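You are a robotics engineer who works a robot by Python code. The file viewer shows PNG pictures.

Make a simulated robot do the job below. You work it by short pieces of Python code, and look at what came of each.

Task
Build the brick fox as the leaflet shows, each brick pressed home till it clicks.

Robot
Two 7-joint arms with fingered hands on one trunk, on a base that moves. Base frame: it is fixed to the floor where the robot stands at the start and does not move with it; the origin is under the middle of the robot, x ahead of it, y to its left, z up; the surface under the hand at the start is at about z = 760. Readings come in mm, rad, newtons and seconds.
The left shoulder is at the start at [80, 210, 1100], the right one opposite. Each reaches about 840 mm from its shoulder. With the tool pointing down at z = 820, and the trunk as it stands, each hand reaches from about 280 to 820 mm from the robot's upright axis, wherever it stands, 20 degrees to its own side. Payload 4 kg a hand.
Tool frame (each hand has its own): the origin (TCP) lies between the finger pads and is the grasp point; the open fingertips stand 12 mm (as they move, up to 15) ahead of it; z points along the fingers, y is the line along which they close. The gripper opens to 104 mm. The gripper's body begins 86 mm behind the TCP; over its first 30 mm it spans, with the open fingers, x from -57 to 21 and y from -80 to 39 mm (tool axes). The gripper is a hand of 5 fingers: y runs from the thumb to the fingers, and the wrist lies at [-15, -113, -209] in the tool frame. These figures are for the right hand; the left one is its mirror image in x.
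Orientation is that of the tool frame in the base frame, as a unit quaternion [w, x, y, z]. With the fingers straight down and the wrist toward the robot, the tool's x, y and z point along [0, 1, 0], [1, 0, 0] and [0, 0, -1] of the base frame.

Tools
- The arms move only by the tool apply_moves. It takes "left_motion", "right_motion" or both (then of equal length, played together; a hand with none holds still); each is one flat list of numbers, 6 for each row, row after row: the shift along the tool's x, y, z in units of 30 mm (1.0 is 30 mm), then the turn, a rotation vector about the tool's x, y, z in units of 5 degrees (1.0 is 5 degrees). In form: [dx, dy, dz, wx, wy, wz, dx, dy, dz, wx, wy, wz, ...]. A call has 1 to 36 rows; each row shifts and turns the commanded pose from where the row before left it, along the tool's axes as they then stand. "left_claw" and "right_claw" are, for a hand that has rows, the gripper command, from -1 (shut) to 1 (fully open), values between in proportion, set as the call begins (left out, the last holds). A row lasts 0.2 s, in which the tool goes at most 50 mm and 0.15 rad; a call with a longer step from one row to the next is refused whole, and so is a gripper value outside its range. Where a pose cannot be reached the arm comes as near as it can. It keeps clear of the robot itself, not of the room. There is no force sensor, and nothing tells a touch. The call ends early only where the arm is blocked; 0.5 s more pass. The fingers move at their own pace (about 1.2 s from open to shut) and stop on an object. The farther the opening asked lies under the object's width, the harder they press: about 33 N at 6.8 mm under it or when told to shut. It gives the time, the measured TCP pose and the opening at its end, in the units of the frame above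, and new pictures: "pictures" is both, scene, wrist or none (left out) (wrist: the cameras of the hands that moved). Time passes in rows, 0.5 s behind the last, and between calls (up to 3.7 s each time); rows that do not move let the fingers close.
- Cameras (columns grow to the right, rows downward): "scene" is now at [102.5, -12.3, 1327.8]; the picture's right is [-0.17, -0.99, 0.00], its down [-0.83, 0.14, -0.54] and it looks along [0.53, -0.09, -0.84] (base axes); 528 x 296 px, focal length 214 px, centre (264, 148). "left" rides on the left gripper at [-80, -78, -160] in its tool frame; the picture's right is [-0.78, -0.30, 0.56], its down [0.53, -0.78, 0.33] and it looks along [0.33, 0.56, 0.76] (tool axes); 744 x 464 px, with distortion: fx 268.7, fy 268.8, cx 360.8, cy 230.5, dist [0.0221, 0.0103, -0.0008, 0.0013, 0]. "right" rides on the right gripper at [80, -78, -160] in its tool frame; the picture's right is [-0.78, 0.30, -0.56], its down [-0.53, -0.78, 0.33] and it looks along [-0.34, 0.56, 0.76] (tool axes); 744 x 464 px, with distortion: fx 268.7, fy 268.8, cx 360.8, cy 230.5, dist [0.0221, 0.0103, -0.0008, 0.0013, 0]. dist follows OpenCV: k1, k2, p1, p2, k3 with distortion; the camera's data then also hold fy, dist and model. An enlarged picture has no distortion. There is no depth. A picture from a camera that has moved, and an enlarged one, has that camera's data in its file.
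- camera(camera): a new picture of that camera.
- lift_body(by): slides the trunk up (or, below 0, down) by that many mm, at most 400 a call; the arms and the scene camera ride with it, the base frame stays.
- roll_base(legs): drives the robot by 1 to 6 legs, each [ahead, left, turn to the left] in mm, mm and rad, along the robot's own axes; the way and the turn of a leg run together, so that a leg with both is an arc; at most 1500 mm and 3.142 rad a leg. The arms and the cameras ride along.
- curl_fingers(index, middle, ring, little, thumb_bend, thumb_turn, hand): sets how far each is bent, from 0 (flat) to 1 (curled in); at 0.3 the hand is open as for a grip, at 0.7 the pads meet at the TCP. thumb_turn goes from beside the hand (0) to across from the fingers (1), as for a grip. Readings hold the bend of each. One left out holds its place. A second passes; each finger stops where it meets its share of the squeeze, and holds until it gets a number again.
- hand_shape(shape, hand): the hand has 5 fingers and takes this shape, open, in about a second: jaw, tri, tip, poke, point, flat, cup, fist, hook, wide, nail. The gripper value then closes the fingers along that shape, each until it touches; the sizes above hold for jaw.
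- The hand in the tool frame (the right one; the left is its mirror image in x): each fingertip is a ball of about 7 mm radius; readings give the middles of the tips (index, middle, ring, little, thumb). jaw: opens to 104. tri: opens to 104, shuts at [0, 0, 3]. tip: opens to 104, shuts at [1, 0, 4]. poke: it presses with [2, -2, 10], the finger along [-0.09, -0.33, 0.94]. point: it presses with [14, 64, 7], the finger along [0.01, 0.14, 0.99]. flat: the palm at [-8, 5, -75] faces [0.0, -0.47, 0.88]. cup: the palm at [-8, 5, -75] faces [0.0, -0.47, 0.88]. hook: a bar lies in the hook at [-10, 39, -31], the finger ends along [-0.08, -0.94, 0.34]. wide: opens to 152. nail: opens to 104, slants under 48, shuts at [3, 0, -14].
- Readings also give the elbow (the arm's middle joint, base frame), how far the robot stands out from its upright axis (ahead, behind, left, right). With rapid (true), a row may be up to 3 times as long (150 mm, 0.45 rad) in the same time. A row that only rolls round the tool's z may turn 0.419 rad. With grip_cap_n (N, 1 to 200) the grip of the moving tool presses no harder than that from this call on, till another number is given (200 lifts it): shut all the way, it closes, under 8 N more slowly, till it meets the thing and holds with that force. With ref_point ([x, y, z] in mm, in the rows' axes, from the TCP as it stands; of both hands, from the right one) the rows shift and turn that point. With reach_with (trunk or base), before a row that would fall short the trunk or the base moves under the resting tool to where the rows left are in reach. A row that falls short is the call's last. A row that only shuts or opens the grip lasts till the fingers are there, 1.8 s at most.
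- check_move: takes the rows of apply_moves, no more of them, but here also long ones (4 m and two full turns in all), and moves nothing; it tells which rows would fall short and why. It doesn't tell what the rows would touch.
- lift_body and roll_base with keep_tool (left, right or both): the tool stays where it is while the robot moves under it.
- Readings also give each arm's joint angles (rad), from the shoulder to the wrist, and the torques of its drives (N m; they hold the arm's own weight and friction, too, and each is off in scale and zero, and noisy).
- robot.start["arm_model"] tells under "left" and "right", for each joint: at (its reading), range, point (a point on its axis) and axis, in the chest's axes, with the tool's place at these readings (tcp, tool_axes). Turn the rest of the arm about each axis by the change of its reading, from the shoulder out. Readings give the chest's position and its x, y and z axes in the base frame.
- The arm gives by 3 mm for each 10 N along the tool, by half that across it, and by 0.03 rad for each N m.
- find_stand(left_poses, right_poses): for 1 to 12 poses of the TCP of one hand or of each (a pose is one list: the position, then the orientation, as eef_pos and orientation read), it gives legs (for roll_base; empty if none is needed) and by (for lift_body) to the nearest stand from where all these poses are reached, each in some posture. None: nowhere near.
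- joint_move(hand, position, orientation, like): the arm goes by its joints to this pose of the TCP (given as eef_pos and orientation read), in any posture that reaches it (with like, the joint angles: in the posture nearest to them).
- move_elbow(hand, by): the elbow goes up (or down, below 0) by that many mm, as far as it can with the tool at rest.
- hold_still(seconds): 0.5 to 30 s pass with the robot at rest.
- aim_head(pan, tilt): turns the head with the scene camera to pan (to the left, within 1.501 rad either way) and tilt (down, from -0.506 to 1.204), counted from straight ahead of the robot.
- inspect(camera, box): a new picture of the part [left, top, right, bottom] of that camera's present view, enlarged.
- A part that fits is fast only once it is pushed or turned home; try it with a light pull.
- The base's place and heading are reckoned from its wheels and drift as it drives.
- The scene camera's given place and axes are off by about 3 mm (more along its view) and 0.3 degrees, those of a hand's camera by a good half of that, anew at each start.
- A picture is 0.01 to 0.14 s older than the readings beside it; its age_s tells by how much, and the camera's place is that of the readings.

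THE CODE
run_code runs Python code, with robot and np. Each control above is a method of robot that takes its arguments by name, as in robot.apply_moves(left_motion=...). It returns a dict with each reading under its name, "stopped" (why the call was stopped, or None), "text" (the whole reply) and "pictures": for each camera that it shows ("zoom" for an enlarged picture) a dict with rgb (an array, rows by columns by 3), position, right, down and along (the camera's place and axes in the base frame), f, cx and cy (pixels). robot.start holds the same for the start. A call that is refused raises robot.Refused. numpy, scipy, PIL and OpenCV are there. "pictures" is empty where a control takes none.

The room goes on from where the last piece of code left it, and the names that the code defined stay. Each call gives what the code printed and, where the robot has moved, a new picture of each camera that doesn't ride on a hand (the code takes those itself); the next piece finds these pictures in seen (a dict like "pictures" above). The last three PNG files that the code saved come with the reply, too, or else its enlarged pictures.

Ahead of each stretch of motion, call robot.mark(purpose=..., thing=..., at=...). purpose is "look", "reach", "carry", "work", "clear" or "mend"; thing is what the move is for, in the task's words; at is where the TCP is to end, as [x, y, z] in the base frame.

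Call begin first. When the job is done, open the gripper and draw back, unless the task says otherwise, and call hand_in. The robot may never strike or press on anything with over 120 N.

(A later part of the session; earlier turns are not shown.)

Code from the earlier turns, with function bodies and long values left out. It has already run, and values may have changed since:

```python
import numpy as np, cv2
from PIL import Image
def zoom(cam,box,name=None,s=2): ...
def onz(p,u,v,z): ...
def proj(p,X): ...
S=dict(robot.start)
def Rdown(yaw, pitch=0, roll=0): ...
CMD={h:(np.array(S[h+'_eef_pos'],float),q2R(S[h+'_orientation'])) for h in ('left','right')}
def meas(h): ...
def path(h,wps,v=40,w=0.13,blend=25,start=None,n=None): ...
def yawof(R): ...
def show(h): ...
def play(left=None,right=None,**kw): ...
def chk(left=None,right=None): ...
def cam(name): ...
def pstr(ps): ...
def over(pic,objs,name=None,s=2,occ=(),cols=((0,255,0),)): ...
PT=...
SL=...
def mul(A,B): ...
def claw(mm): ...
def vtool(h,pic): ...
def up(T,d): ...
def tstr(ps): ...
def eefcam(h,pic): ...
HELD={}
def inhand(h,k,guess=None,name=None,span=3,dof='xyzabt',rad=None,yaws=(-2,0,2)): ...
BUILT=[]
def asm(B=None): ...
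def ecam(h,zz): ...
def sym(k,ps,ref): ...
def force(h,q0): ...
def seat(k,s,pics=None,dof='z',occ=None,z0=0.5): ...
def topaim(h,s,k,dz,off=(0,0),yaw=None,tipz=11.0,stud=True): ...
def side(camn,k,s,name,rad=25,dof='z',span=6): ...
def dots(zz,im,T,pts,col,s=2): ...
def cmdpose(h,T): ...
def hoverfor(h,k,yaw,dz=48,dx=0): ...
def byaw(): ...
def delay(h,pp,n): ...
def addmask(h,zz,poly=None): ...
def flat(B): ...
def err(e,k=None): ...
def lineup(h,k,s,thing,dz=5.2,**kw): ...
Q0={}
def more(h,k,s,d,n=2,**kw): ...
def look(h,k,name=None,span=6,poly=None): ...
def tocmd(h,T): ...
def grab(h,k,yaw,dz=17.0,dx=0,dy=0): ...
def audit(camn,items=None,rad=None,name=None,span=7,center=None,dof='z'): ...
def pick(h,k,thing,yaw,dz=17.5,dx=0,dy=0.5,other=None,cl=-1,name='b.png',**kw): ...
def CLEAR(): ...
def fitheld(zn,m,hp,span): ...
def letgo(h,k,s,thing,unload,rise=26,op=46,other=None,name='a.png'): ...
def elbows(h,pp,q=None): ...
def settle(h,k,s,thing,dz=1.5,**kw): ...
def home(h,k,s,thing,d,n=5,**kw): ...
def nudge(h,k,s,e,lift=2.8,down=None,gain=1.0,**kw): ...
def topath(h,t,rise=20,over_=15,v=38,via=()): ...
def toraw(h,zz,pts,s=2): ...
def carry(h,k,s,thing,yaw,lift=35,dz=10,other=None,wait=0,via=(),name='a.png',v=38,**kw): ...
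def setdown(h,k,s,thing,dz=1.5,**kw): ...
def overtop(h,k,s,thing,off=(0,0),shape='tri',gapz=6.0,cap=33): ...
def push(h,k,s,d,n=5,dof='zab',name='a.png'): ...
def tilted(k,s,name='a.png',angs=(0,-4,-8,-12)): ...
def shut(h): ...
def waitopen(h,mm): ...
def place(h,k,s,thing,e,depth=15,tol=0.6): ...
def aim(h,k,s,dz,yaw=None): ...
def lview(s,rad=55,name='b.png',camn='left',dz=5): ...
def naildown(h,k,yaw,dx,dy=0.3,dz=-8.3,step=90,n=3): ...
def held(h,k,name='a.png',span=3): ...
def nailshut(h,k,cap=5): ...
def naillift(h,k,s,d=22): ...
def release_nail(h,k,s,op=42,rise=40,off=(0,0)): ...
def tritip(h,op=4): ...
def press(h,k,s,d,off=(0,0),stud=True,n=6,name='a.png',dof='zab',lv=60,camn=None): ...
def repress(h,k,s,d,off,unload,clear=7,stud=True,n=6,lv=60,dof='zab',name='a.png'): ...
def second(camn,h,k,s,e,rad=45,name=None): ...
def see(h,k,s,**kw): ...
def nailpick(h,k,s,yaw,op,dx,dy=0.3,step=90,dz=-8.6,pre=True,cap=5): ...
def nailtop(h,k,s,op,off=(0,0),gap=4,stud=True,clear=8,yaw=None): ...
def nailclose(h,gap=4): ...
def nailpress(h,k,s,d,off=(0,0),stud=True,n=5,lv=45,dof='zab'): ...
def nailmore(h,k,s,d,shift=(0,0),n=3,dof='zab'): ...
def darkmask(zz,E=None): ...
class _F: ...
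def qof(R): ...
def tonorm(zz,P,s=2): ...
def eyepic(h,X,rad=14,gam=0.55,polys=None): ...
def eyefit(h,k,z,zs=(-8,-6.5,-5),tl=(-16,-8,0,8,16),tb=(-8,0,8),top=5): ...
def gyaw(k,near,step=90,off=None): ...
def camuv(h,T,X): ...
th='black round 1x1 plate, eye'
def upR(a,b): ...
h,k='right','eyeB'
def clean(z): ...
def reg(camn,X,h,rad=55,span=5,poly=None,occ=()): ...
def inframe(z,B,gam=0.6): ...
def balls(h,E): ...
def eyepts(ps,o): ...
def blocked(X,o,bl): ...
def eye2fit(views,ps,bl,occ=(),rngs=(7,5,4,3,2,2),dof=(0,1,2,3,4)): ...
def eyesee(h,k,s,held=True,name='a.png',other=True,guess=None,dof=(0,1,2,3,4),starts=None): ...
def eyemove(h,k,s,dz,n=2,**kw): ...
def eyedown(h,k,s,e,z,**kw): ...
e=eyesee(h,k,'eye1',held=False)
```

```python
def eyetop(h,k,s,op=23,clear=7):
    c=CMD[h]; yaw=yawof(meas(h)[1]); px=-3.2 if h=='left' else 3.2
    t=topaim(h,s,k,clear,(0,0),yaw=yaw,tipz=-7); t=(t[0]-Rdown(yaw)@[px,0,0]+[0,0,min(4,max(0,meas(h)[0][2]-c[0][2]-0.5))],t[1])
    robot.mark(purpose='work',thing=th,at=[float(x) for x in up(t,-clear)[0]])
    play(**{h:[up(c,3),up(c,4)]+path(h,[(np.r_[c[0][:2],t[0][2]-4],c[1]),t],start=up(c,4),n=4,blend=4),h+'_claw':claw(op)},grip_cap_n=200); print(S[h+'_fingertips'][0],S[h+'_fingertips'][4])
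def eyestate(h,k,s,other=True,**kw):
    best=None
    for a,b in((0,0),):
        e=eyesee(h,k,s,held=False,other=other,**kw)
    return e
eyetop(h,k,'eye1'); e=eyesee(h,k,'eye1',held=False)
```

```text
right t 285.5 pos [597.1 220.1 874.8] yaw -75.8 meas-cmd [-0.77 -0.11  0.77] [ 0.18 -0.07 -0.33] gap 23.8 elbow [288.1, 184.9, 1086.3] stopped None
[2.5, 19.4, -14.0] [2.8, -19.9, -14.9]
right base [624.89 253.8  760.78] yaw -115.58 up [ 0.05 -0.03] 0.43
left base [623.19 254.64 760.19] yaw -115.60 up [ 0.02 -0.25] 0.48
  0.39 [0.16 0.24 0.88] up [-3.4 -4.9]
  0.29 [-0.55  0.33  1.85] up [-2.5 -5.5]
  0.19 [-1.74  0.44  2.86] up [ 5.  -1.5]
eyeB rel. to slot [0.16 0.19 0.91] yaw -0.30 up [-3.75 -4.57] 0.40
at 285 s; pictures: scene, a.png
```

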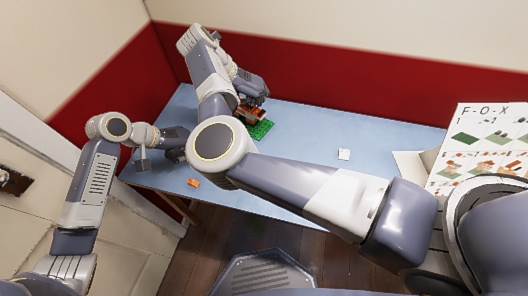

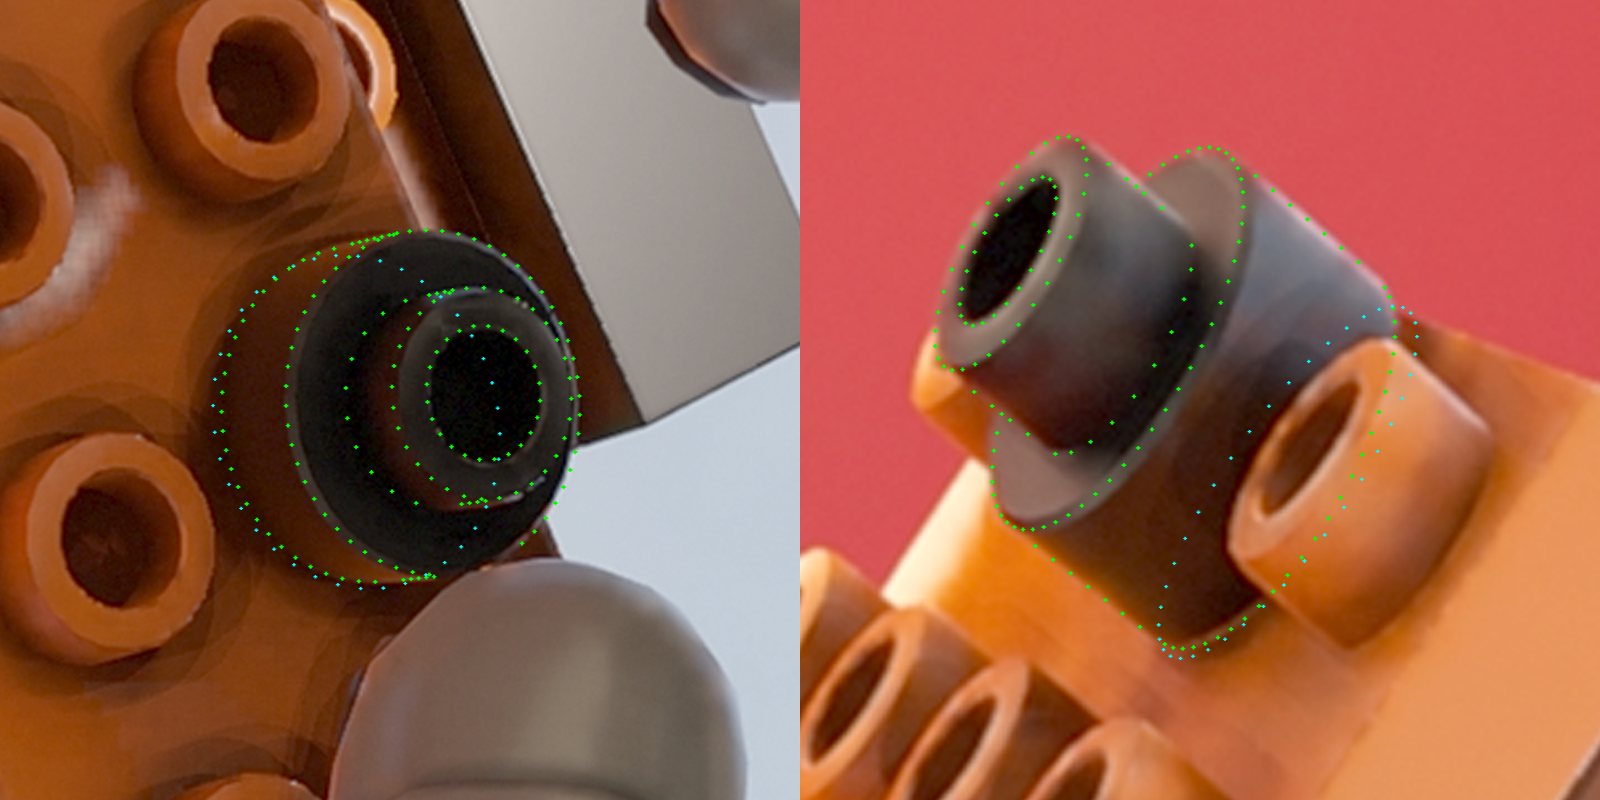

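```python
def eyepress(h,k,s,d,off=(0,0),**kw):
    f=np.array(S[h+'_fingertips']); mid=(f[0]+f[4])/2; yaw=yawof(meas(h)[1])
    t0=topaim(h,s,k,3.0,off,yaw=yaw,tipz=-7); t0=(t0[0]-Rdown(yaw)@[mid[0],mid[1],0],t0[1]); t=up(t0,-3.0-d)
    robot.mark(purpose='work',thing=th,at=[float(x) for x in up(t0,-3)[0]])
    play(**{h:[t0]+path(h,[t],start=t0,n=5)}); print('force',force(h,Q0[h]),S[h+'_fingertips'][0],S[h+'_fingertips'][4]); return eyesee(h,k,s,held=False,**kw)
if nailclose(h,2): e=eyepress(h,k,'eye1',8,off=(0.7,0.7))
```

```text
right t 287.2 pos [597.1 220.1 874.7] yaw -75.8 meas-cmd [-0.77 -0.11  0.67] [ 0.17  0.05 -0.33] gap 0.0 elbow [288.1, 184.9, 1086.3] stopped None
[  4.4   4.  -13.3] [  1.9  -7.3 -15.6]
right t 288.5 pos [597.8 217.4 865.3] yaw -75.6 meas-cmd [-1.15 -0.52  7.19] [-0.21 -0.58 -0.21] gap 0.0 elbow [287.7, 179.4, 1078.5] stopped None
force (array([-1.13, -0.13, 12.83]), np.float64(12.3)) [3.2, 3.3, -13.9] [3.1, -6.6, -15.2]
right base [624.15 253.74 760.83] yaw -115.46 up [ 0.11 -0.  ] 0.43
left base [623.84 253.7  761.67] yaw -115.64 up [-0.08 -0.19] 0.47
  0.51 [ 0.03  0.09 -0.04] up [1.3 1.2]
  0.40 [ 0.12 -0.09  0.78] up [-0.1  4.5]
  0.30 [ 0.14 -0.31  1.52] up [-0.5  7.8]
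eyeB rel. to slot [ 0.04  0.11 -0.04] yaw -0.03 up [1.47 1.05] 0.51
at 289 s; pictures: scene, a.png
```

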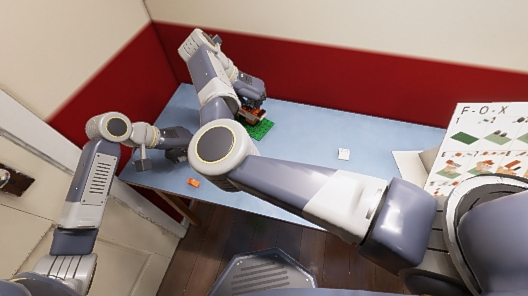

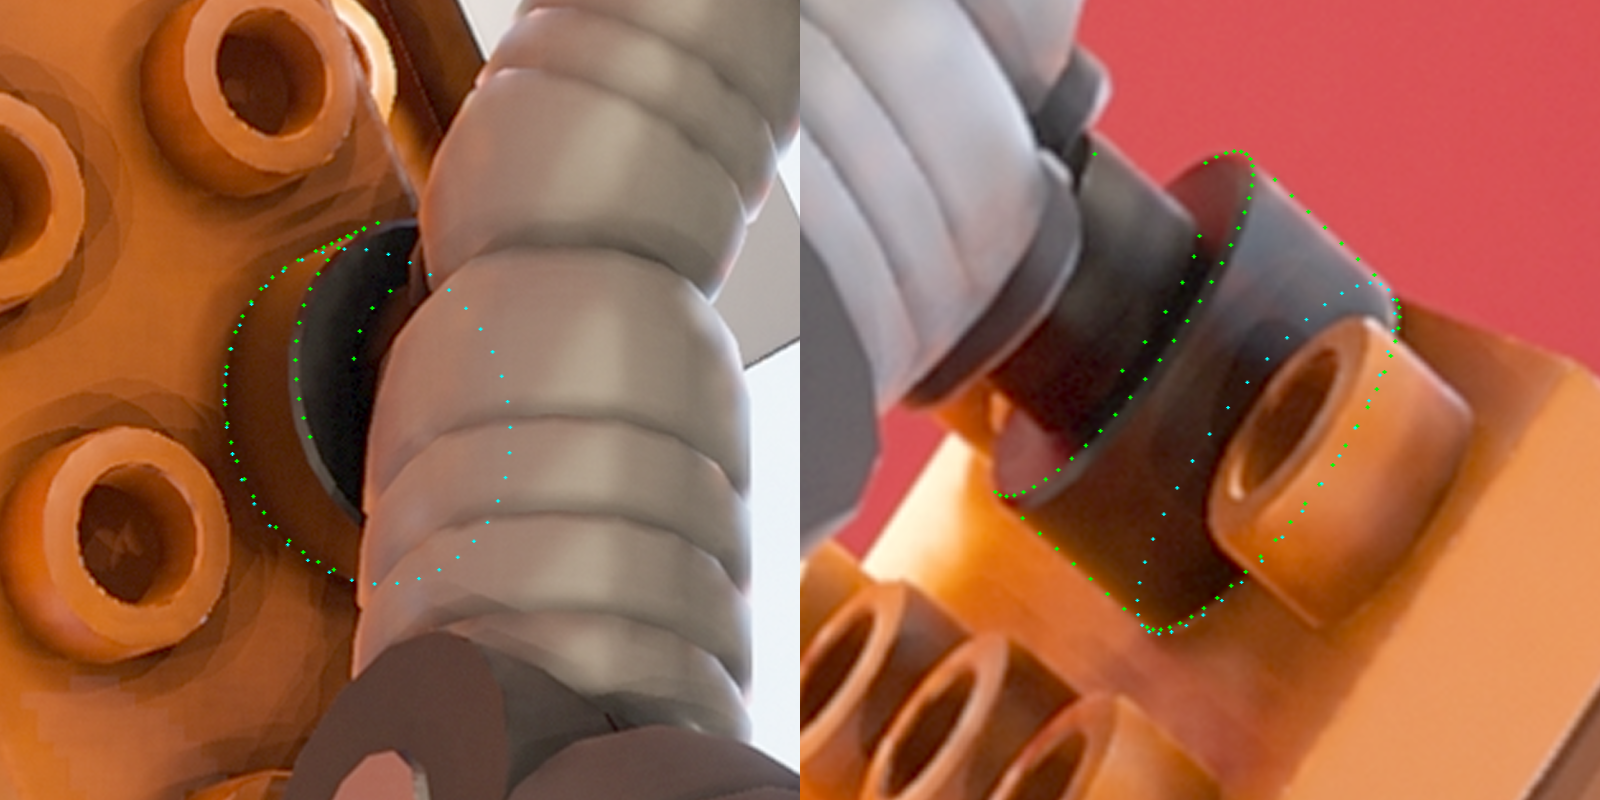

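```python
c=CMD[h]; robot.mark(purpose='clear',thing=th,at=[float(x) for x in up(c,36)[0]])
play(right=path(h,[up(c,36)],n=3)); e=eyesee(h,k,'eye1',held=False); BUILT.append(('eyeB','eye1'))
tS=hoverfor('right','slopeB',gyaw('slopeB',-127,180,90),dz=55,dx=5)
pr=path('right',[((560,100,905),Rdown(-76)),((430,-150,900),Rdown(-85)),((325,-330,875),Rdown(-108)),((322,-480,855),Rdown(-125)),tS],v=44)
el,q=elbows('right',pr); print(np.round(el[::2]).tolist(),np.round(q,2))
hp=mul(meas('left'),HELD['left']); zl=eyepic('left',hp[0]+[0,0,3]); o=eyefit('left','eyeA',zl,top=3,zs=(-5.5,-4.5,-3.5)); over(zl,o,'b.png'); print(S['left_fingertips'])
```

```text
right t 289.6 pos [597.6 217.2 894.4] yaw -75.8 meas-cmd [-1.35 -0.72  0.29] [-0.13 -0.34 -0.33] gap 0.0 elbow [283.0, 184.7, 1094.2] stopped None
right base [624.12 253.81 760.56] yaw -115.66 up [ 0.11 -0.1 ] 0.46
left base [622.91 255.52 760.63] yaw -115.48 up [-0.01 -0.25] 0.50
  0.48 [-0.15 -0.06  0.23] up [-0.2  0.7]
  0.30 [ 0.12 -0.18  1.11] up [-1.9  1.9]
  0.21 [-0.07 -0.1   2.44] up [2.2 1.3]
eyeB rel. to slot [-0.15 -0.06  0.23] yaw 0.00 up [-0.28  0.69] 0.48
[[272.0, 189.0, 1090.0], [226.0, 197.0, 1074.0], [198.0, 197.0, 1061.0], [188.0, 194.0, 1052.0], [203.0, 192.0, 1046.0], [257.0, 180.0, 1039.0], [341.0, 135.0, 1025.0], [415.0, 48.0, 1012.0], [452.0, -47.0, 1014.0], [452.0, -114.0, 1007.0]] [ 0.53  1.11  1.51  1.53 -1.46 -1.06  0.62]
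0.455 [-4.18 -2.99 -5.27] yaw 0.10 up [-4.48  2.25]
0.444 [-3.9  -2.63 -4.65] yaw 1.06 up [-4.39  1.69]
0.443 [-4.26 -2.99 -5.55] yaw 1.07 up [-4.81  1.51]
[[-4.0, 11.0, -13.3], [8.3, -2.8, -56.9], [25.2, -6.0, -62.9], [34.6, -6.5, -68.9], [-2.8, -13.7, -15.3]]
at 297 s; pictures: scene, a.png, b.png
```

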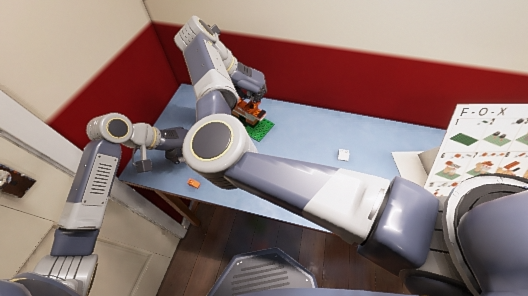

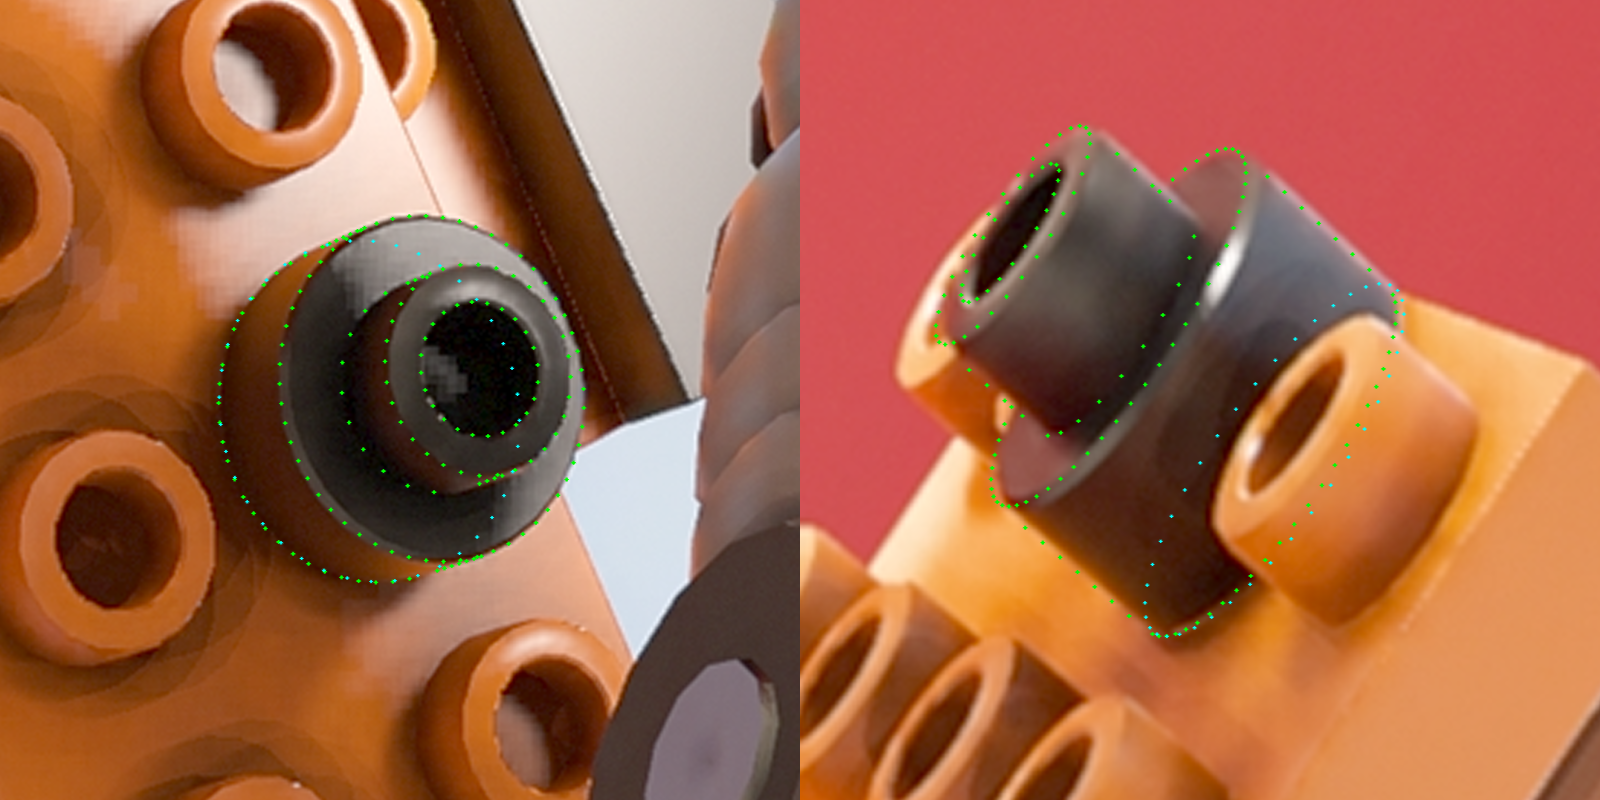

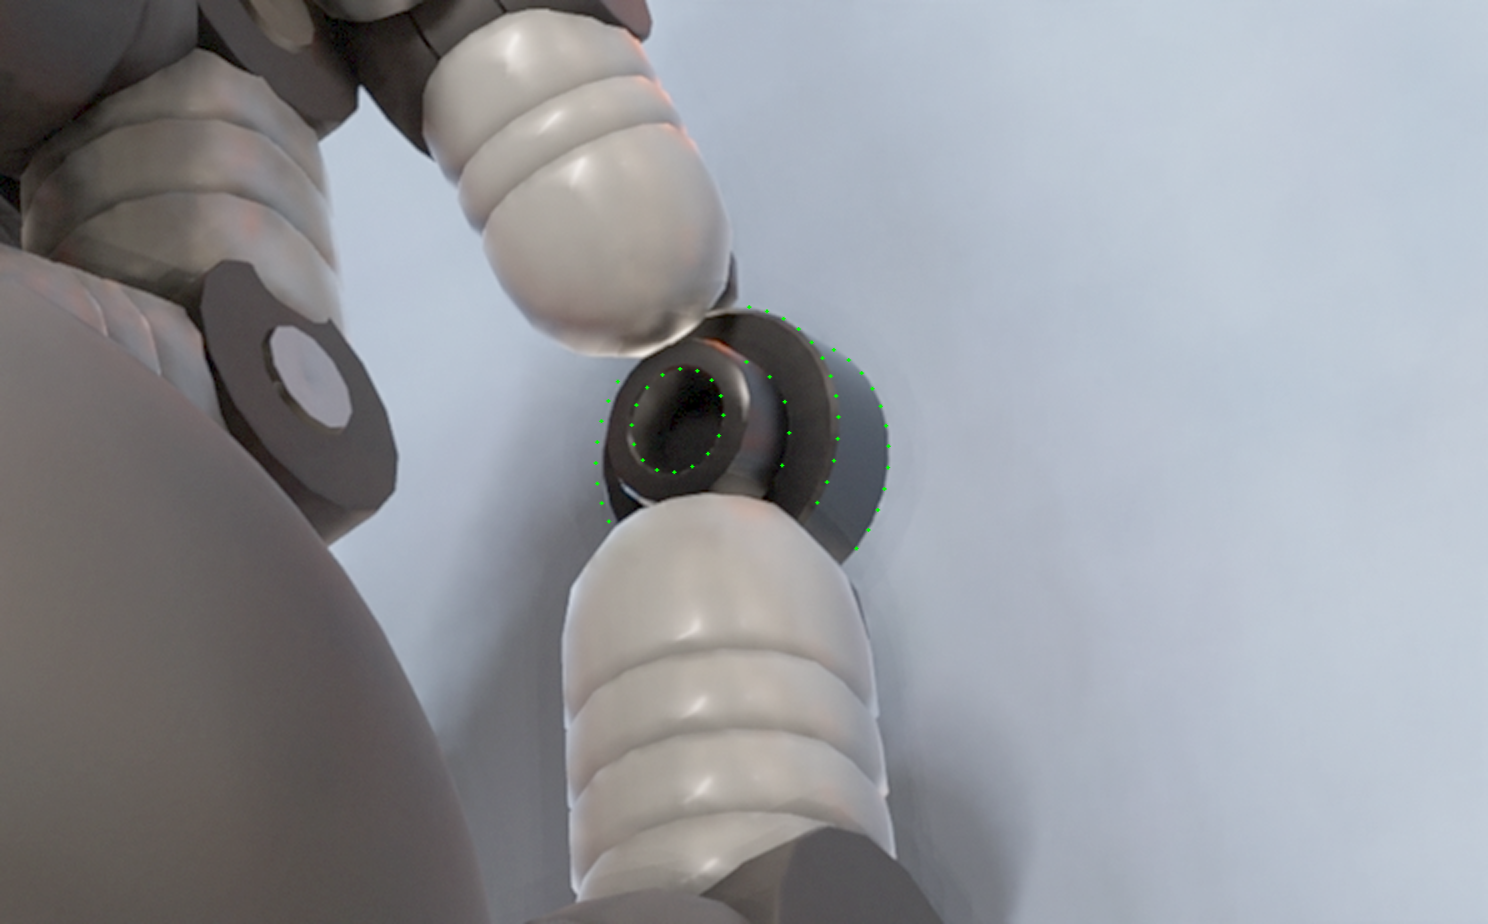

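```python
import inspect as _i
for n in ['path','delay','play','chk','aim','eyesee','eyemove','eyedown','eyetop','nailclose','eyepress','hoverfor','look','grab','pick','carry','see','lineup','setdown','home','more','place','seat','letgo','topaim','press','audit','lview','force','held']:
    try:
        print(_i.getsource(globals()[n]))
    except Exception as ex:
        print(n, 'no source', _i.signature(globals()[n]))
show()
```

```text
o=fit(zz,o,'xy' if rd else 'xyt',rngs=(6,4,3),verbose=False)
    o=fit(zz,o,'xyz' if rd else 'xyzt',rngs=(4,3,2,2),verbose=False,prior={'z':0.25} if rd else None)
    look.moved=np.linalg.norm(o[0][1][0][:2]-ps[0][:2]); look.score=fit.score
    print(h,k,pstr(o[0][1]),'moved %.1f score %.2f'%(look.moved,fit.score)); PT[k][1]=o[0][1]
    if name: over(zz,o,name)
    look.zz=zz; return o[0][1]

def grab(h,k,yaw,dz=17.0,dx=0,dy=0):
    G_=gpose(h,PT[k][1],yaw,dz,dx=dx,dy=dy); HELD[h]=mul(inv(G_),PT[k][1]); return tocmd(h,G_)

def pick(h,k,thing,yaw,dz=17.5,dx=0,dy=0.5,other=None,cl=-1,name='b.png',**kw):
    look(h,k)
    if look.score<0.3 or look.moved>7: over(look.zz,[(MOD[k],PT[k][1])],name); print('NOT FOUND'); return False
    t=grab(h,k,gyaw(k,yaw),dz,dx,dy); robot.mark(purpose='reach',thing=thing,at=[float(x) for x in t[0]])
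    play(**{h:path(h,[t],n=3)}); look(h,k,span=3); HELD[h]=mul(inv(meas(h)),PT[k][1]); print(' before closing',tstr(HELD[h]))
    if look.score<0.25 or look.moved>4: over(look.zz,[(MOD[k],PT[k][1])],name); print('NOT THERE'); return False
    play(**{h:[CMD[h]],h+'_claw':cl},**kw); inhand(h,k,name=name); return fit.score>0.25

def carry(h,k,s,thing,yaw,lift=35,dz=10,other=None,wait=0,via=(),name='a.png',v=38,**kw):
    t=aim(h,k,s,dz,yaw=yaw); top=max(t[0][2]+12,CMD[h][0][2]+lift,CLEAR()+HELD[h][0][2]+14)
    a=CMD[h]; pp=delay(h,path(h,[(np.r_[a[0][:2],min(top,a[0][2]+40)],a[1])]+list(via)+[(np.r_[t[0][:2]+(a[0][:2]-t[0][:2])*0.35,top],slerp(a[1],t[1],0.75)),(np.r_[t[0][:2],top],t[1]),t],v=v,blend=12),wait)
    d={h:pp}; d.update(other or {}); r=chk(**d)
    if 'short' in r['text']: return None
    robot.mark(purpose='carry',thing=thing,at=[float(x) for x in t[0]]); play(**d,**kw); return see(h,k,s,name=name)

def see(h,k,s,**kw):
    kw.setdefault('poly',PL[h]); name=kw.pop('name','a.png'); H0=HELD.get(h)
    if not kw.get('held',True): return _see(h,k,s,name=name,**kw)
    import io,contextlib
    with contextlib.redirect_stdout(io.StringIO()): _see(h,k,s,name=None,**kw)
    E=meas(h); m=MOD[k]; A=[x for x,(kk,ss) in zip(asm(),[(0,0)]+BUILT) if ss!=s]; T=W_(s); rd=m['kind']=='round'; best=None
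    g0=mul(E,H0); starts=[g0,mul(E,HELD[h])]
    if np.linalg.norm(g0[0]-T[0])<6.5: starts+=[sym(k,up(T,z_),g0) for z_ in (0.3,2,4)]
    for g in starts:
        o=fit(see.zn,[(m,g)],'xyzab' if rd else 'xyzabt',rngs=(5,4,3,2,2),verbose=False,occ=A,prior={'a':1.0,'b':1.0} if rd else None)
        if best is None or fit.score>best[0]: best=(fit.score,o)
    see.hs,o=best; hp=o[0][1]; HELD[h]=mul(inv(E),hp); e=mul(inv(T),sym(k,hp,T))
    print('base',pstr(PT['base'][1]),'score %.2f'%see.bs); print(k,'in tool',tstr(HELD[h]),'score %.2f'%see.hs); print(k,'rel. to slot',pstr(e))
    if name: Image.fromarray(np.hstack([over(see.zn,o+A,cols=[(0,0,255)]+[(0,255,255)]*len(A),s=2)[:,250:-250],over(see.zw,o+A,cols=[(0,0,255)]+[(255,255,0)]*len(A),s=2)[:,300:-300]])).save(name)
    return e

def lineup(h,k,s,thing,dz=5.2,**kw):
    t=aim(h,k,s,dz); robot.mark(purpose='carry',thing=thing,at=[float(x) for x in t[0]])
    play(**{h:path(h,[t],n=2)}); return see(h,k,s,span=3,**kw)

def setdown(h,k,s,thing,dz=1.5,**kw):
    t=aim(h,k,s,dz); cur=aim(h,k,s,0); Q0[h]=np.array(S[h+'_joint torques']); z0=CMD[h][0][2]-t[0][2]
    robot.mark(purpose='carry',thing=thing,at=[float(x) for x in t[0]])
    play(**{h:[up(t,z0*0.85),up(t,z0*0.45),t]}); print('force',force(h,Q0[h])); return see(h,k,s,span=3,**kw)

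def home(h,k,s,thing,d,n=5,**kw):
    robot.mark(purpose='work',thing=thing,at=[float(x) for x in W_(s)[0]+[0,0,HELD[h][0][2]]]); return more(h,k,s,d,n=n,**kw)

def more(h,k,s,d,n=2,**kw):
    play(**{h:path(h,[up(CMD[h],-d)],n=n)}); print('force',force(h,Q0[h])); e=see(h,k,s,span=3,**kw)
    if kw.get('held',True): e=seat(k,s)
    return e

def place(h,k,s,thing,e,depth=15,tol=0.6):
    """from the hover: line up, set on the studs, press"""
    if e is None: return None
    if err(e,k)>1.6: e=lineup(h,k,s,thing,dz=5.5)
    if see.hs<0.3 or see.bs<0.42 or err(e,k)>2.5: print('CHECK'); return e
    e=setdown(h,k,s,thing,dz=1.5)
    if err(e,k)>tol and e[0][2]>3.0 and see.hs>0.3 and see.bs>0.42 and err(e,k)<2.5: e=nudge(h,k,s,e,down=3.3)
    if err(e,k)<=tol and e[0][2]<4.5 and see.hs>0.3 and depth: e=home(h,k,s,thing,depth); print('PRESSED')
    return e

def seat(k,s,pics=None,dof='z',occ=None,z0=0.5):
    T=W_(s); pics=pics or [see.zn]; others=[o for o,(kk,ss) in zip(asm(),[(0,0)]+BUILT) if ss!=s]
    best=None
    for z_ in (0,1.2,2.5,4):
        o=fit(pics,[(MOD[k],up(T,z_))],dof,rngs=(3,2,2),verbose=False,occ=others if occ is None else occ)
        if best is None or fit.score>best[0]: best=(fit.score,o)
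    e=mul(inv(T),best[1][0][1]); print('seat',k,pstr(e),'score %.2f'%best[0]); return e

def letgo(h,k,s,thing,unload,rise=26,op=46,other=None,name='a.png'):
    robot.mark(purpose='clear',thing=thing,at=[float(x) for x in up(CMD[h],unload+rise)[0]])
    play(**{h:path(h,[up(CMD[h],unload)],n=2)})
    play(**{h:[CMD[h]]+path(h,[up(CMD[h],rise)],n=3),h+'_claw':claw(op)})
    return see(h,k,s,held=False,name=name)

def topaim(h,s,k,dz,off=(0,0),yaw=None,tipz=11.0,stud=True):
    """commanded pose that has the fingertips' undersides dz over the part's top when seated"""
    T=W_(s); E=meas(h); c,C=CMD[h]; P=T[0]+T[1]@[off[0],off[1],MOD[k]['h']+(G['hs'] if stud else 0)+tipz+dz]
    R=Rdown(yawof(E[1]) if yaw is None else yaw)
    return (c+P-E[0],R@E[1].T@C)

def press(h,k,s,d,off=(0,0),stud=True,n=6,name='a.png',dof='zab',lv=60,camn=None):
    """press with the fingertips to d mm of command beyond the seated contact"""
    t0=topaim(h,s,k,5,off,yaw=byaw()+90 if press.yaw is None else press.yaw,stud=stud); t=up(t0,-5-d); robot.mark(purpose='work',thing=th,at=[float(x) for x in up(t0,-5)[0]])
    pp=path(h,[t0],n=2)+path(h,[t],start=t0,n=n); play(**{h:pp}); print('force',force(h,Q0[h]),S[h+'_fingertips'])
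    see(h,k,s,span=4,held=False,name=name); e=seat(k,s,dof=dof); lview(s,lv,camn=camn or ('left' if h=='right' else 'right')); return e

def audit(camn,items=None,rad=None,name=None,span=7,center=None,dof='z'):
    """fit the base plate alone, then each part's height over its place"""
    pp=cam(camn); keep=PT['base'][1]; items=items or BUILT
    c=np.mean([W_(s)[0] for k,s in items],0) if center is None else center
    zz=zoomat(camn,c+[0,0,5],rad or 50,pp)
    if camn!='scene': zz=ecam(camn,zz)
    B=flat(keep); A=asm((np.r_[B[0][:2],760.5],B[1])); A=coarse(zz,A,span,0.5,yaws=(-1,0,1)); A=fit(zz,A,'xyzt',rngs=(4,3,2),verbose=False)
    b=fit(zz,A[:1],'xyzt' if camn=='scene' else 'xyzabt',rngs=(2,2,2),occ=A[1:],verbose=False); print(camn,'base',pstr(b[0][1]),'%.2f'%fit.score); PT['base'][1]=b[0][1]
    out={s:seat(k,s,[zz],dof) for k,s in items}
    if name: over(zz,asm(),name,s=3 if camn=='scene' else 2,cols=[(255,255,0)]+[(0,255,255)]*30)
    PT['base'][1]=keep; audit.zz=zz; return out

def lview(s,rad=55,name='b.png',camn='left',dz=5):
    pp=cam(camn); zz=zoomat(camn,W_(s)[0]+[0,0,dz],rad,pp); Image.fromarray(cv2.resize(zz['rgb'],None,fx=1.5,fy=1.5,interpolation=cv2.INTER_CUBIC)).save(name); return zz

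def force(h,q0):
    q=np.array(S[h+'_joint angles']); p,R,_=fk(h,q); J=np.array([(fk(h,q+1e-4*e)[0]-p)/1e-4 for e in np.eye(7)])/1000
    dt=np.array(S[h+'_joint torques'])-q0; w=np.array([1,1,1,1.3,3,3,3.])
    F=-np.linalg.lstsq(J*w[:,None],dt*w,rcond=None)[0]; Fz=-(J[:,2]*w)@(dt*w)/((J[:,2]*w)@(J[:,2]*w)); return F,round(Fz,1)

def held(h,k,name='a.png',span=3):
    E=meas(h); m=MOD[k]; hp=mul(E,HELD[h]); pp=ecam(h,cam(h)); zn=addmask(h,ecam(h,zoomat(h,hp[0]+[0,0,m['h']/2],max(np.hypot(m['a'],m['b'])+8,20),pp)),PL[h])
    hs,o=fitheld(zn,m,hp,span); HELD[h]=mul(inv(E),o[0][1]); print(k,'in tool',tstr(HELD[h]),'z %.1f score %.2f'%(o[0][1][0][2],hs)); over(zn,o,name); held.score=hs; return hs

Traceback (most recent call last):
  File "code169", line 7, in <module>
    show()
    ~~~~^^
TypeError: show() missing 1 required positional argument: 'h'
at 297 s; pictures: none, as the robot has not moved
```

```python
show('left');show('right'); print(BUILT); print({k:pstr(v[1]) for k,v in PT.items()}); print(SL)
```

```text
left t 289.6 pos [424.7 388.2 784. ] yaw -47.7 meas-cmd [-0.3  3.2 -2. ] [-0.07 -0.15  0.31] gap 9.7 elbow [76.9, 469.1, 894.1] stopped None
right t 289.6 pos [597.6 217.2 894.4] yaw -75.8 meas-cmd [-1.35 -0.72  0.29] [-0.13 -0.34 -0.33] gap 0.0 elbow [283.0, 184.7, 1094.2] stopped None
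[('blackB', 'foot_f'), ('blackA', 'foot_r'), ('orangeA', 'leg_r'), ('orangeB', 'leg_f'), ('wplateA', 'belly'), ('white22', 'chest'), ('o24', 'body'), ('wplateB', 'neck'), ('o23', 'rump'), ('oplate22', 'snout'), ('otile', 'back'), ('orangeC', 'head'), ('btile', 'nose'), ('oplate24', 'brow'), ('eyeB', 'eye1')]
{'white22': '[606.61 437.67 762.43] yaw 130.21 up [0. 0.]', 'wplateA': '[438.34 427.71 761.96] yaw 47.22 up [0. 0.]', 'orangeA': '[450.3  320.09 761.08] yaw 140.24 up [0. 0.]', 'oplate22': '[449.47 236.74 762.4 ] yaw 114.80 up [0. 0.]', 'oplate24': '[445.89 146.46 762.48] yaw 80.32 up [0. 0.]', 'blackA': '[367.29 195.18 760.  ] yaw 127.98 up [0. 0.]', 'o23': '[380.35  54.52 761.93] yaw 94.21 up [0. 0.]', 'orangeB': '[482.98  -0.26 760.66] yaw 144.00 up [0. 0.]', 'blackB': '[441.71 -77.28 760.  ] yaw 11.42 up [0. 0.]', 'o24': '[ 352.9  -163.21  761.  ] yaw 127.42 up [0. 0.]', 'orangeC': '[ 327.23 -327.02  760.76] yaw 130.70 up [0. 0.]', 'wplateB': '[ 490.4  -171.64  761.79] yaw -0.52 up [0. 0.]', 'otile': '[631.72  99.04 761.2 ] yaw 86.94 up [0. 0.]', 'btile': '[542.79 429.53 760.27] yaw -14.26 up [0. 0.]', 'slopeA': '[352.42 351.37 760.  ] yaw -100.42 up [0. 0.]', 'wslope': '[532.1  -90.22 760.  ] yaw 179.74 up [0. 0.]', 'eyeA': '[355.77 247.79 760.72] yaw 0.00 up [0. 0.]', 'eyeB': '[675.07  66.1  760.74] yaw 0.00 up [0. 0.]', 'base': '[624.12 253.81 760.56] yaw -115.66 up [ 0.11 -0.1 ]', 'slopeB': '[ 336.5  -513.73  760.  ] yaw 142.83 up [0. 0.]'}
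{'foot_r': (array([-32. ,   0. ,   6.4]), array([[1., 0., 0.],
       [0., 1., 0.],
       [0., 0., 1.]])), 'foot_f': (array([32. ,  0. ,  6.4]), array([[1., 0., 0.],
       [0., 1., 0.],
       [0., 0., 1.]])), 'leg_r': (array([-32. ,   0. ,  25.6]), array([[1., 0., 0.],
       [0., 1., 0.],
       [0., 0., 1.]])), 'leg_f': (array([32. ,  0. , 25.6]), array([[1., 0., 0.],
       [0., 1., 0.],
       [0., 0., 1.]])), 'belly': (array([ 0. ,  0. , 44.8]), array([[1., 0., 0.],
       [0., 1., 0.],
       [0., 0., 1.]])), 'body': (array([-16. ,   0. ,  51.2]), array([[1., 0., 0.],
       [0., 1., 0.],
       [0., 0., 1.]])), 'chest': (array([32. ,  0. , 51.2]), array([[1., 0., 0.],
       [0., 1., 0.],
       [0., 0., 1.]])), 'rump': (array([-40. ,   0. ,  70.4]), array([[1., 0., 0.],
       [0., 1., 0.],
       [0., 0., 1.]])), 'neck': (array([32. ,  0. , 70.4]), array([[1., 0., 0.],
       [0., 1., 0.],
       [0., 0., 1.]])), 'head': (array([32. ,  0. , 76.8]), array([[1., 0., 0.],
       [0., 1., 0.],
       [0., 0., 1.]])), 'snout': (array([64. ,  0. , 76.8]), array([[1., 0., 0.],
       [0., 1., 0.],
       [0., 0., 1.]])), 'back': (array([ 0. ,  0. , 76.8]), array([[1., 0., 0.],
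       [0., 1., 0.],
       [0., 0., 1.]])), 'brow': (array([32.,  0., 96.]), array([[ 0., -1.,  0.],
       [ 1.,  0.,  0.],
       [ 0.,  0.,  1.]])), 'nose': (array([72. ,  0. , 83.2]), array([[ 0., -1.,  0.],
       [ 1.,  0.,  0.],
       [ 0.,  0.,  1.]])), 'eye1': (array([ 40. ,  -8. , 102.4]), array([[1., 0., 0.],
       [0., 1., 0.],
       [0., 0., 1.]])), 'eye2': (array([ 40. ,   8. , 102.4]), array([[1., 0., 0.],
       [0., 1., 0.],
       [0., 0., 1.]])), 'ear1': (array([ 32. , -24. , 102.4]), array([[1., 0., 0.],
       [0., 1., 0.],
       [0., 0., 1.]])), 'ear2': (array([ 32. ,  24. , 102.4]), array([[1., 0., 0.],
       [0., 1., 0.],
       [0., 0., 1.]])), 'tail': (array([-48. ,   0. ,  89.6]), array([[1., 0., 0.],
       [0., 1., 0.],
       [0., 0., 1.]])), 'tip': (array([-48. ,   0. , 108.8]), array([[-1., -0.,  0.],
       [ 0., -1.,  0.],
       [ 0.,  0.,  1.]]))}
at 297 s; pictures: none, as the robot has not moved
```

```python
sc=cam('scene'); pl=cam('left'); pr_=cam('right')
Image.fromarray(cv2.resize(sc['rgb'],None,fx=3,fy=3,interpolation=cv2.INTER_CUBIC)).save('a.png')
Image.fromarray(np.hstack([pl['rgb'],pr_['rgb']])).save('b.png')
print(pstr(tS),len(pr)); chk(right=pr)
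```

```text
[ 340.48 -516.75  815.  ] yaw -37.17 up [0. 0.] 20
every row is in reach
right fingertips at the last pose, as now bent (base frame): [[341.0, -522.0, 829.0], [333.0, -510.0, 873.0], [322.0, -498.0, 880.0], [313.0, -489.0, 885.0], [345.0, -514.0, 830.0]]
at 302 s; pictures: scene, a.png, b.png
```

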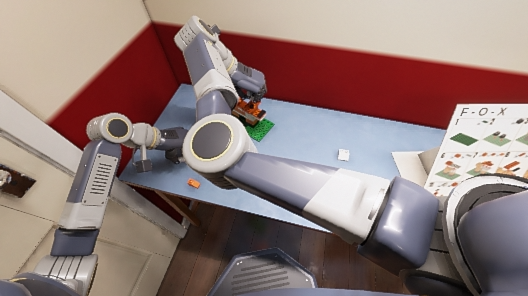

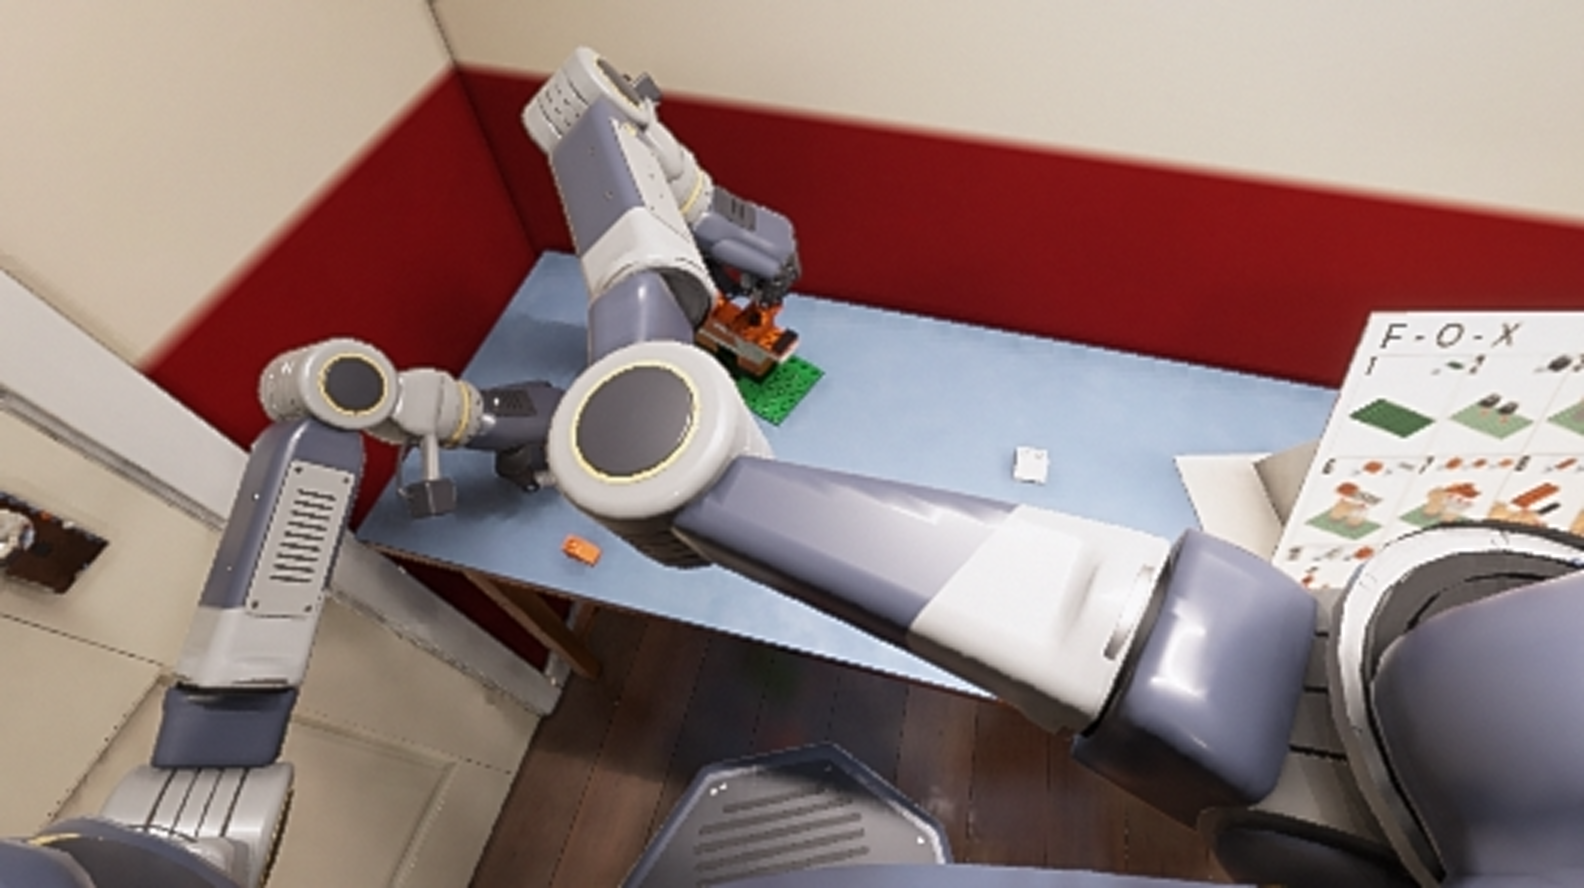

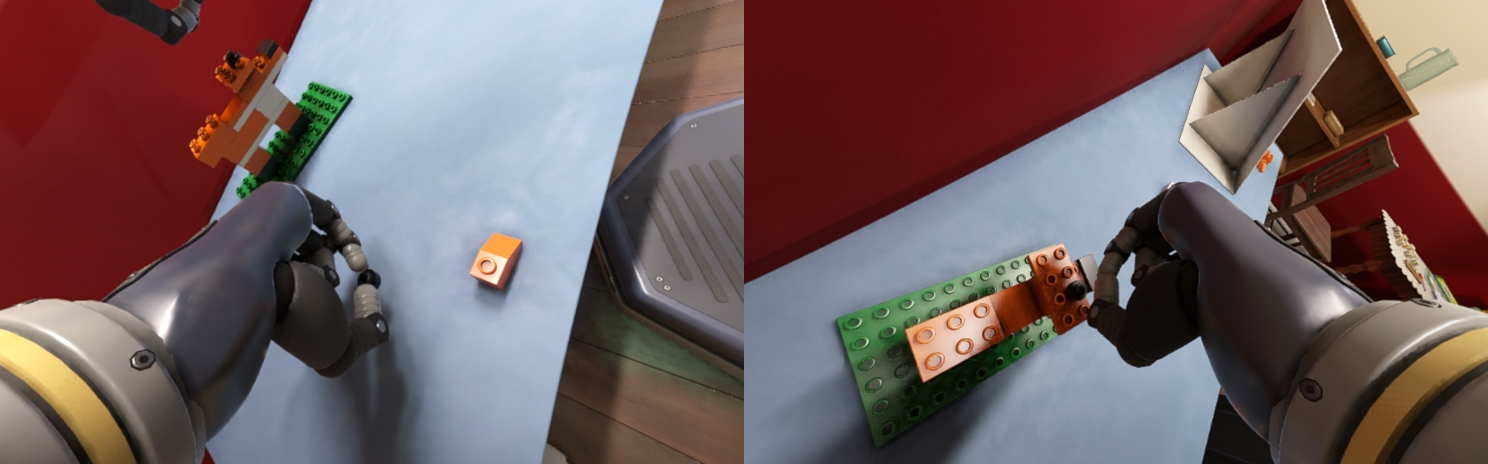

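```python
z=zoom('right',[460,120,584,198]); Image.fromarray(cv2.resize(z['rgb'],None,fx=2,fy=2,interpolation=cv2.INTER_CUBIC)).save('a.png')
print(proj(z,PT['slopeB'][1][0]+[0,0,10])*2)
ee,q=elbows('right',pr); print(np.round(ee)); print([np.round(p) for p,R in pr])
```

```text
[[696.47 538.89]]
[[ 272.  189. 1090.]
 [ 245.  195. 1081.]
 [ 226.  197. 1074.]
 [ 210.  197. 1067.]
 [ 198.  197. 1061.]
 [ 190.  195. 1056.]
 [ 188.  194. 1052.]
 [ 192.  193. 1049.]
 [ 203.  192. 1046.]
 [ 225.  188. 1043.]
 [ 257.  180. 1039.]
 [ 297.  163. 1033.]
 [ 341.  135. 1025.]
 [ 381.   95. 1016.]
 [ 415.   48. 1012.]
 [ 438.   -1. 1012.]
 [ 452.  -47. 1014.]
 [ 456.  -89. 1015.]
 [ 452. -114. 1007.]
 [ 449. -122. 1004.]]
[array([593., 199., 896.]), array([579., 157., 900.]), array([565., 116., 903.]), array([547.,  76., 905.]), array([527.,  37., 904.]), array([507.,  -2., 903.]), array([486., -41., 902.]), array([466., -80., 901.]), array([ 446., -119.,  901.]), array([ 425., -158.,  899.]), array([ 403., -196.,  894.]), array([ 381., -233.,  888.]), array([ 359., -271.,  883.]), array([ 337., -309.,  878.]), array([ 325., -349.,  872.]), array([ 324., -393.,  867.]), array([ 323., -436.,  861.]), array([ 324., -477.,  852.]), array([ 336., -507.,  825.]), array([ 340., -517.,  815.])]
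at 304 s; pictures: a.png
```

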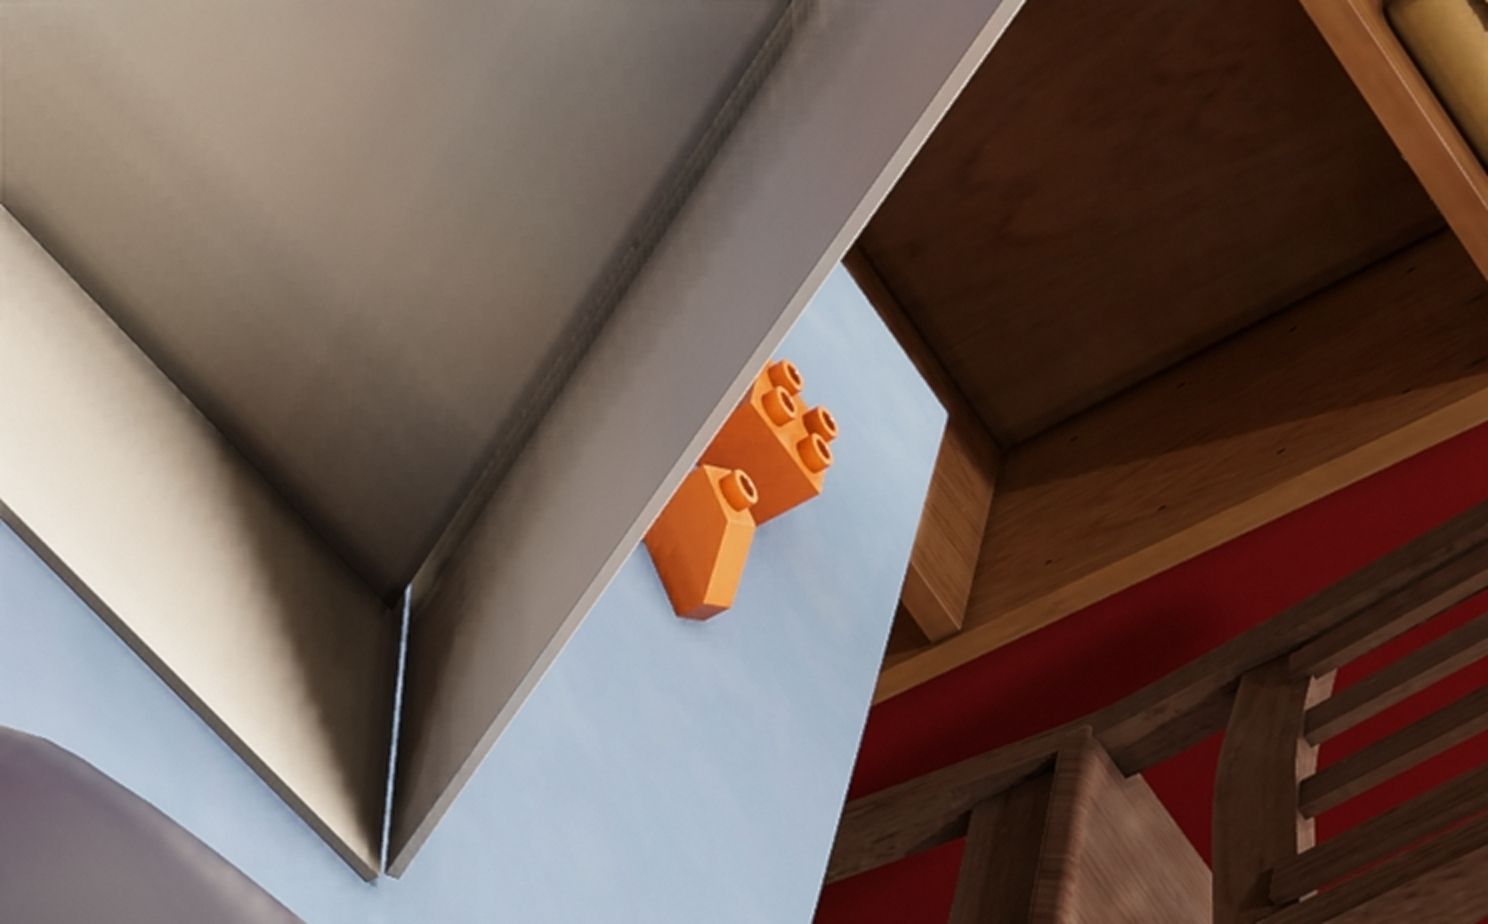

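```python
st=[onz(z,u/2,v/2,783.4) for u,v in [(791,375),(784,404),(825,422),(821,453)]]; print(np.round(st,1), np.round(np.mean(st,0),1))
print(onz(z,744/2,488/2,783.4), mul(PT['slopeB'][1],(np.array([-8,0,23.4]),np.eye(3)))[0])
print(type(PT['slopeB']),PT['slopeB'][0] if not isinstance(PT['slopeB'][0],dict) else 'model')
# clearance of hand to the leaflet board
BL=np.array([391,-291,764.]);BR=np.array([472,-712,764.]);TL=np.array([541,-261,1023.])
ux=(BR-BL)/np.linalg.norm(BR-BL); uy=(TL-BL)-((TL-BL)@ux)*ux; Ly=np.linalg.norm(uy); uy/=Ly; Lx=np.linalg.norm(BR-BL)
def dboard(P):
    P=np.atleast_2d(P); a=np.clip((P-BL)@ux,0,Lx); b=np.clip((P-BL)@uy,0,Ly); return np.linalg.norm(P-BL-a[:,None]*ux-b[:,None]*uy,axis=1)
HP=np.array([[x,y,zz] for x in(-58,24) for y in(-68,74) for zz in(-129,-60,0)]+[[80,-78,-160],[105,-78,-160],[-15,-113,-209]])
for (p,R),e in zip(pr,ee):
    Q=p+HP@R.T; w=Q[-1]; fa=np.array([w+(e-w)*t for t in np.linspace(0,1,8)])
    print(np.round(p), np.round(dboard(Q).min()), 'forearm', np.round(dboard(fa).min()), np.round(w))
```

```text
[[ 333.4 -594.7  783.4]
 [ 333.6 -577.4  783.4]
 [ 317.7 -594.   783.4]
 [ 316.8 -577.6  783.4]] [ 325.4 -585.9  783.4]
[ 340.43 -519.23  783.4 ] [ 342.87 -518.57  783.4 ]
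<class 'list'> (2, 1, 'slope')
[593. 199. 896.] 375.0 forearm 525.0 [ 550.  305. 1105.]
[579. 157. 900.] 333.0 forearm 518.0 [ 536.  263. 1109.]
[565. 116. 903.] 292.0 forearm 491.0 [ 523.  222. 1112.]
[547.  76. 905.] 255.0 forearm 455.0 [ 507.  182. 1114.]
[527.  37. 904.] 222.0 forearm 419.0 [ 489.  144. 1113.]
[507.  -2. 903.] 188.0 forearm 385.0 [ 472.  106. 1112.]
[486. -41. 902.] 153.0 forearm 353.0 [ 454.   68. 1111.]
[466. -80. 901.] 118.0 forearm 322.0 [ 437.   30. 1110.]
[ 446. -119.  901.] 83.0 forearm 294.0 [ 419.   -9. 1110.]
[ 425. -158.  899.] 48.0 forearm 270.0 [ 402.  -46. 1108.]
[ 403. -196.  894.] 36.0 forearm 248.0 [ 390.  -83. 1103.]
[ 381. -233.  888.] 60.0 forearm 229.0 [ 378. -120. 1097.]
[ 359. -271.  883.] 83.0 forearm 215.0 [ 365. -157. 1092.]
[ 337. -309.  878.] 75.0 forearm 207.0 [ 353. -196. 1087.]
[ 325. -349.  872.] 73.0 forearm 195.0 [ 350. -238. 1081.]
[ 324. -393.  867.] 74.0 forearm 168.0 [ 358. -284. 1076.]
[ 323. -436.  861.] 76.0 forearm 143.0 [ 366. -331. 1070.]
[ 324. -477.  852.] 75.0 forearm 122.0 [ 376. -376. 1061.]
[ 336. -507.  825.] 56.0 forearm 102.0 [ 391. -408. 1034.]
[ 340. -517.  815.] 48.0 forearm 96.0 [ 397. -418. 1024.]
at 304 s; pictures: none, as the robot has not moved
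```

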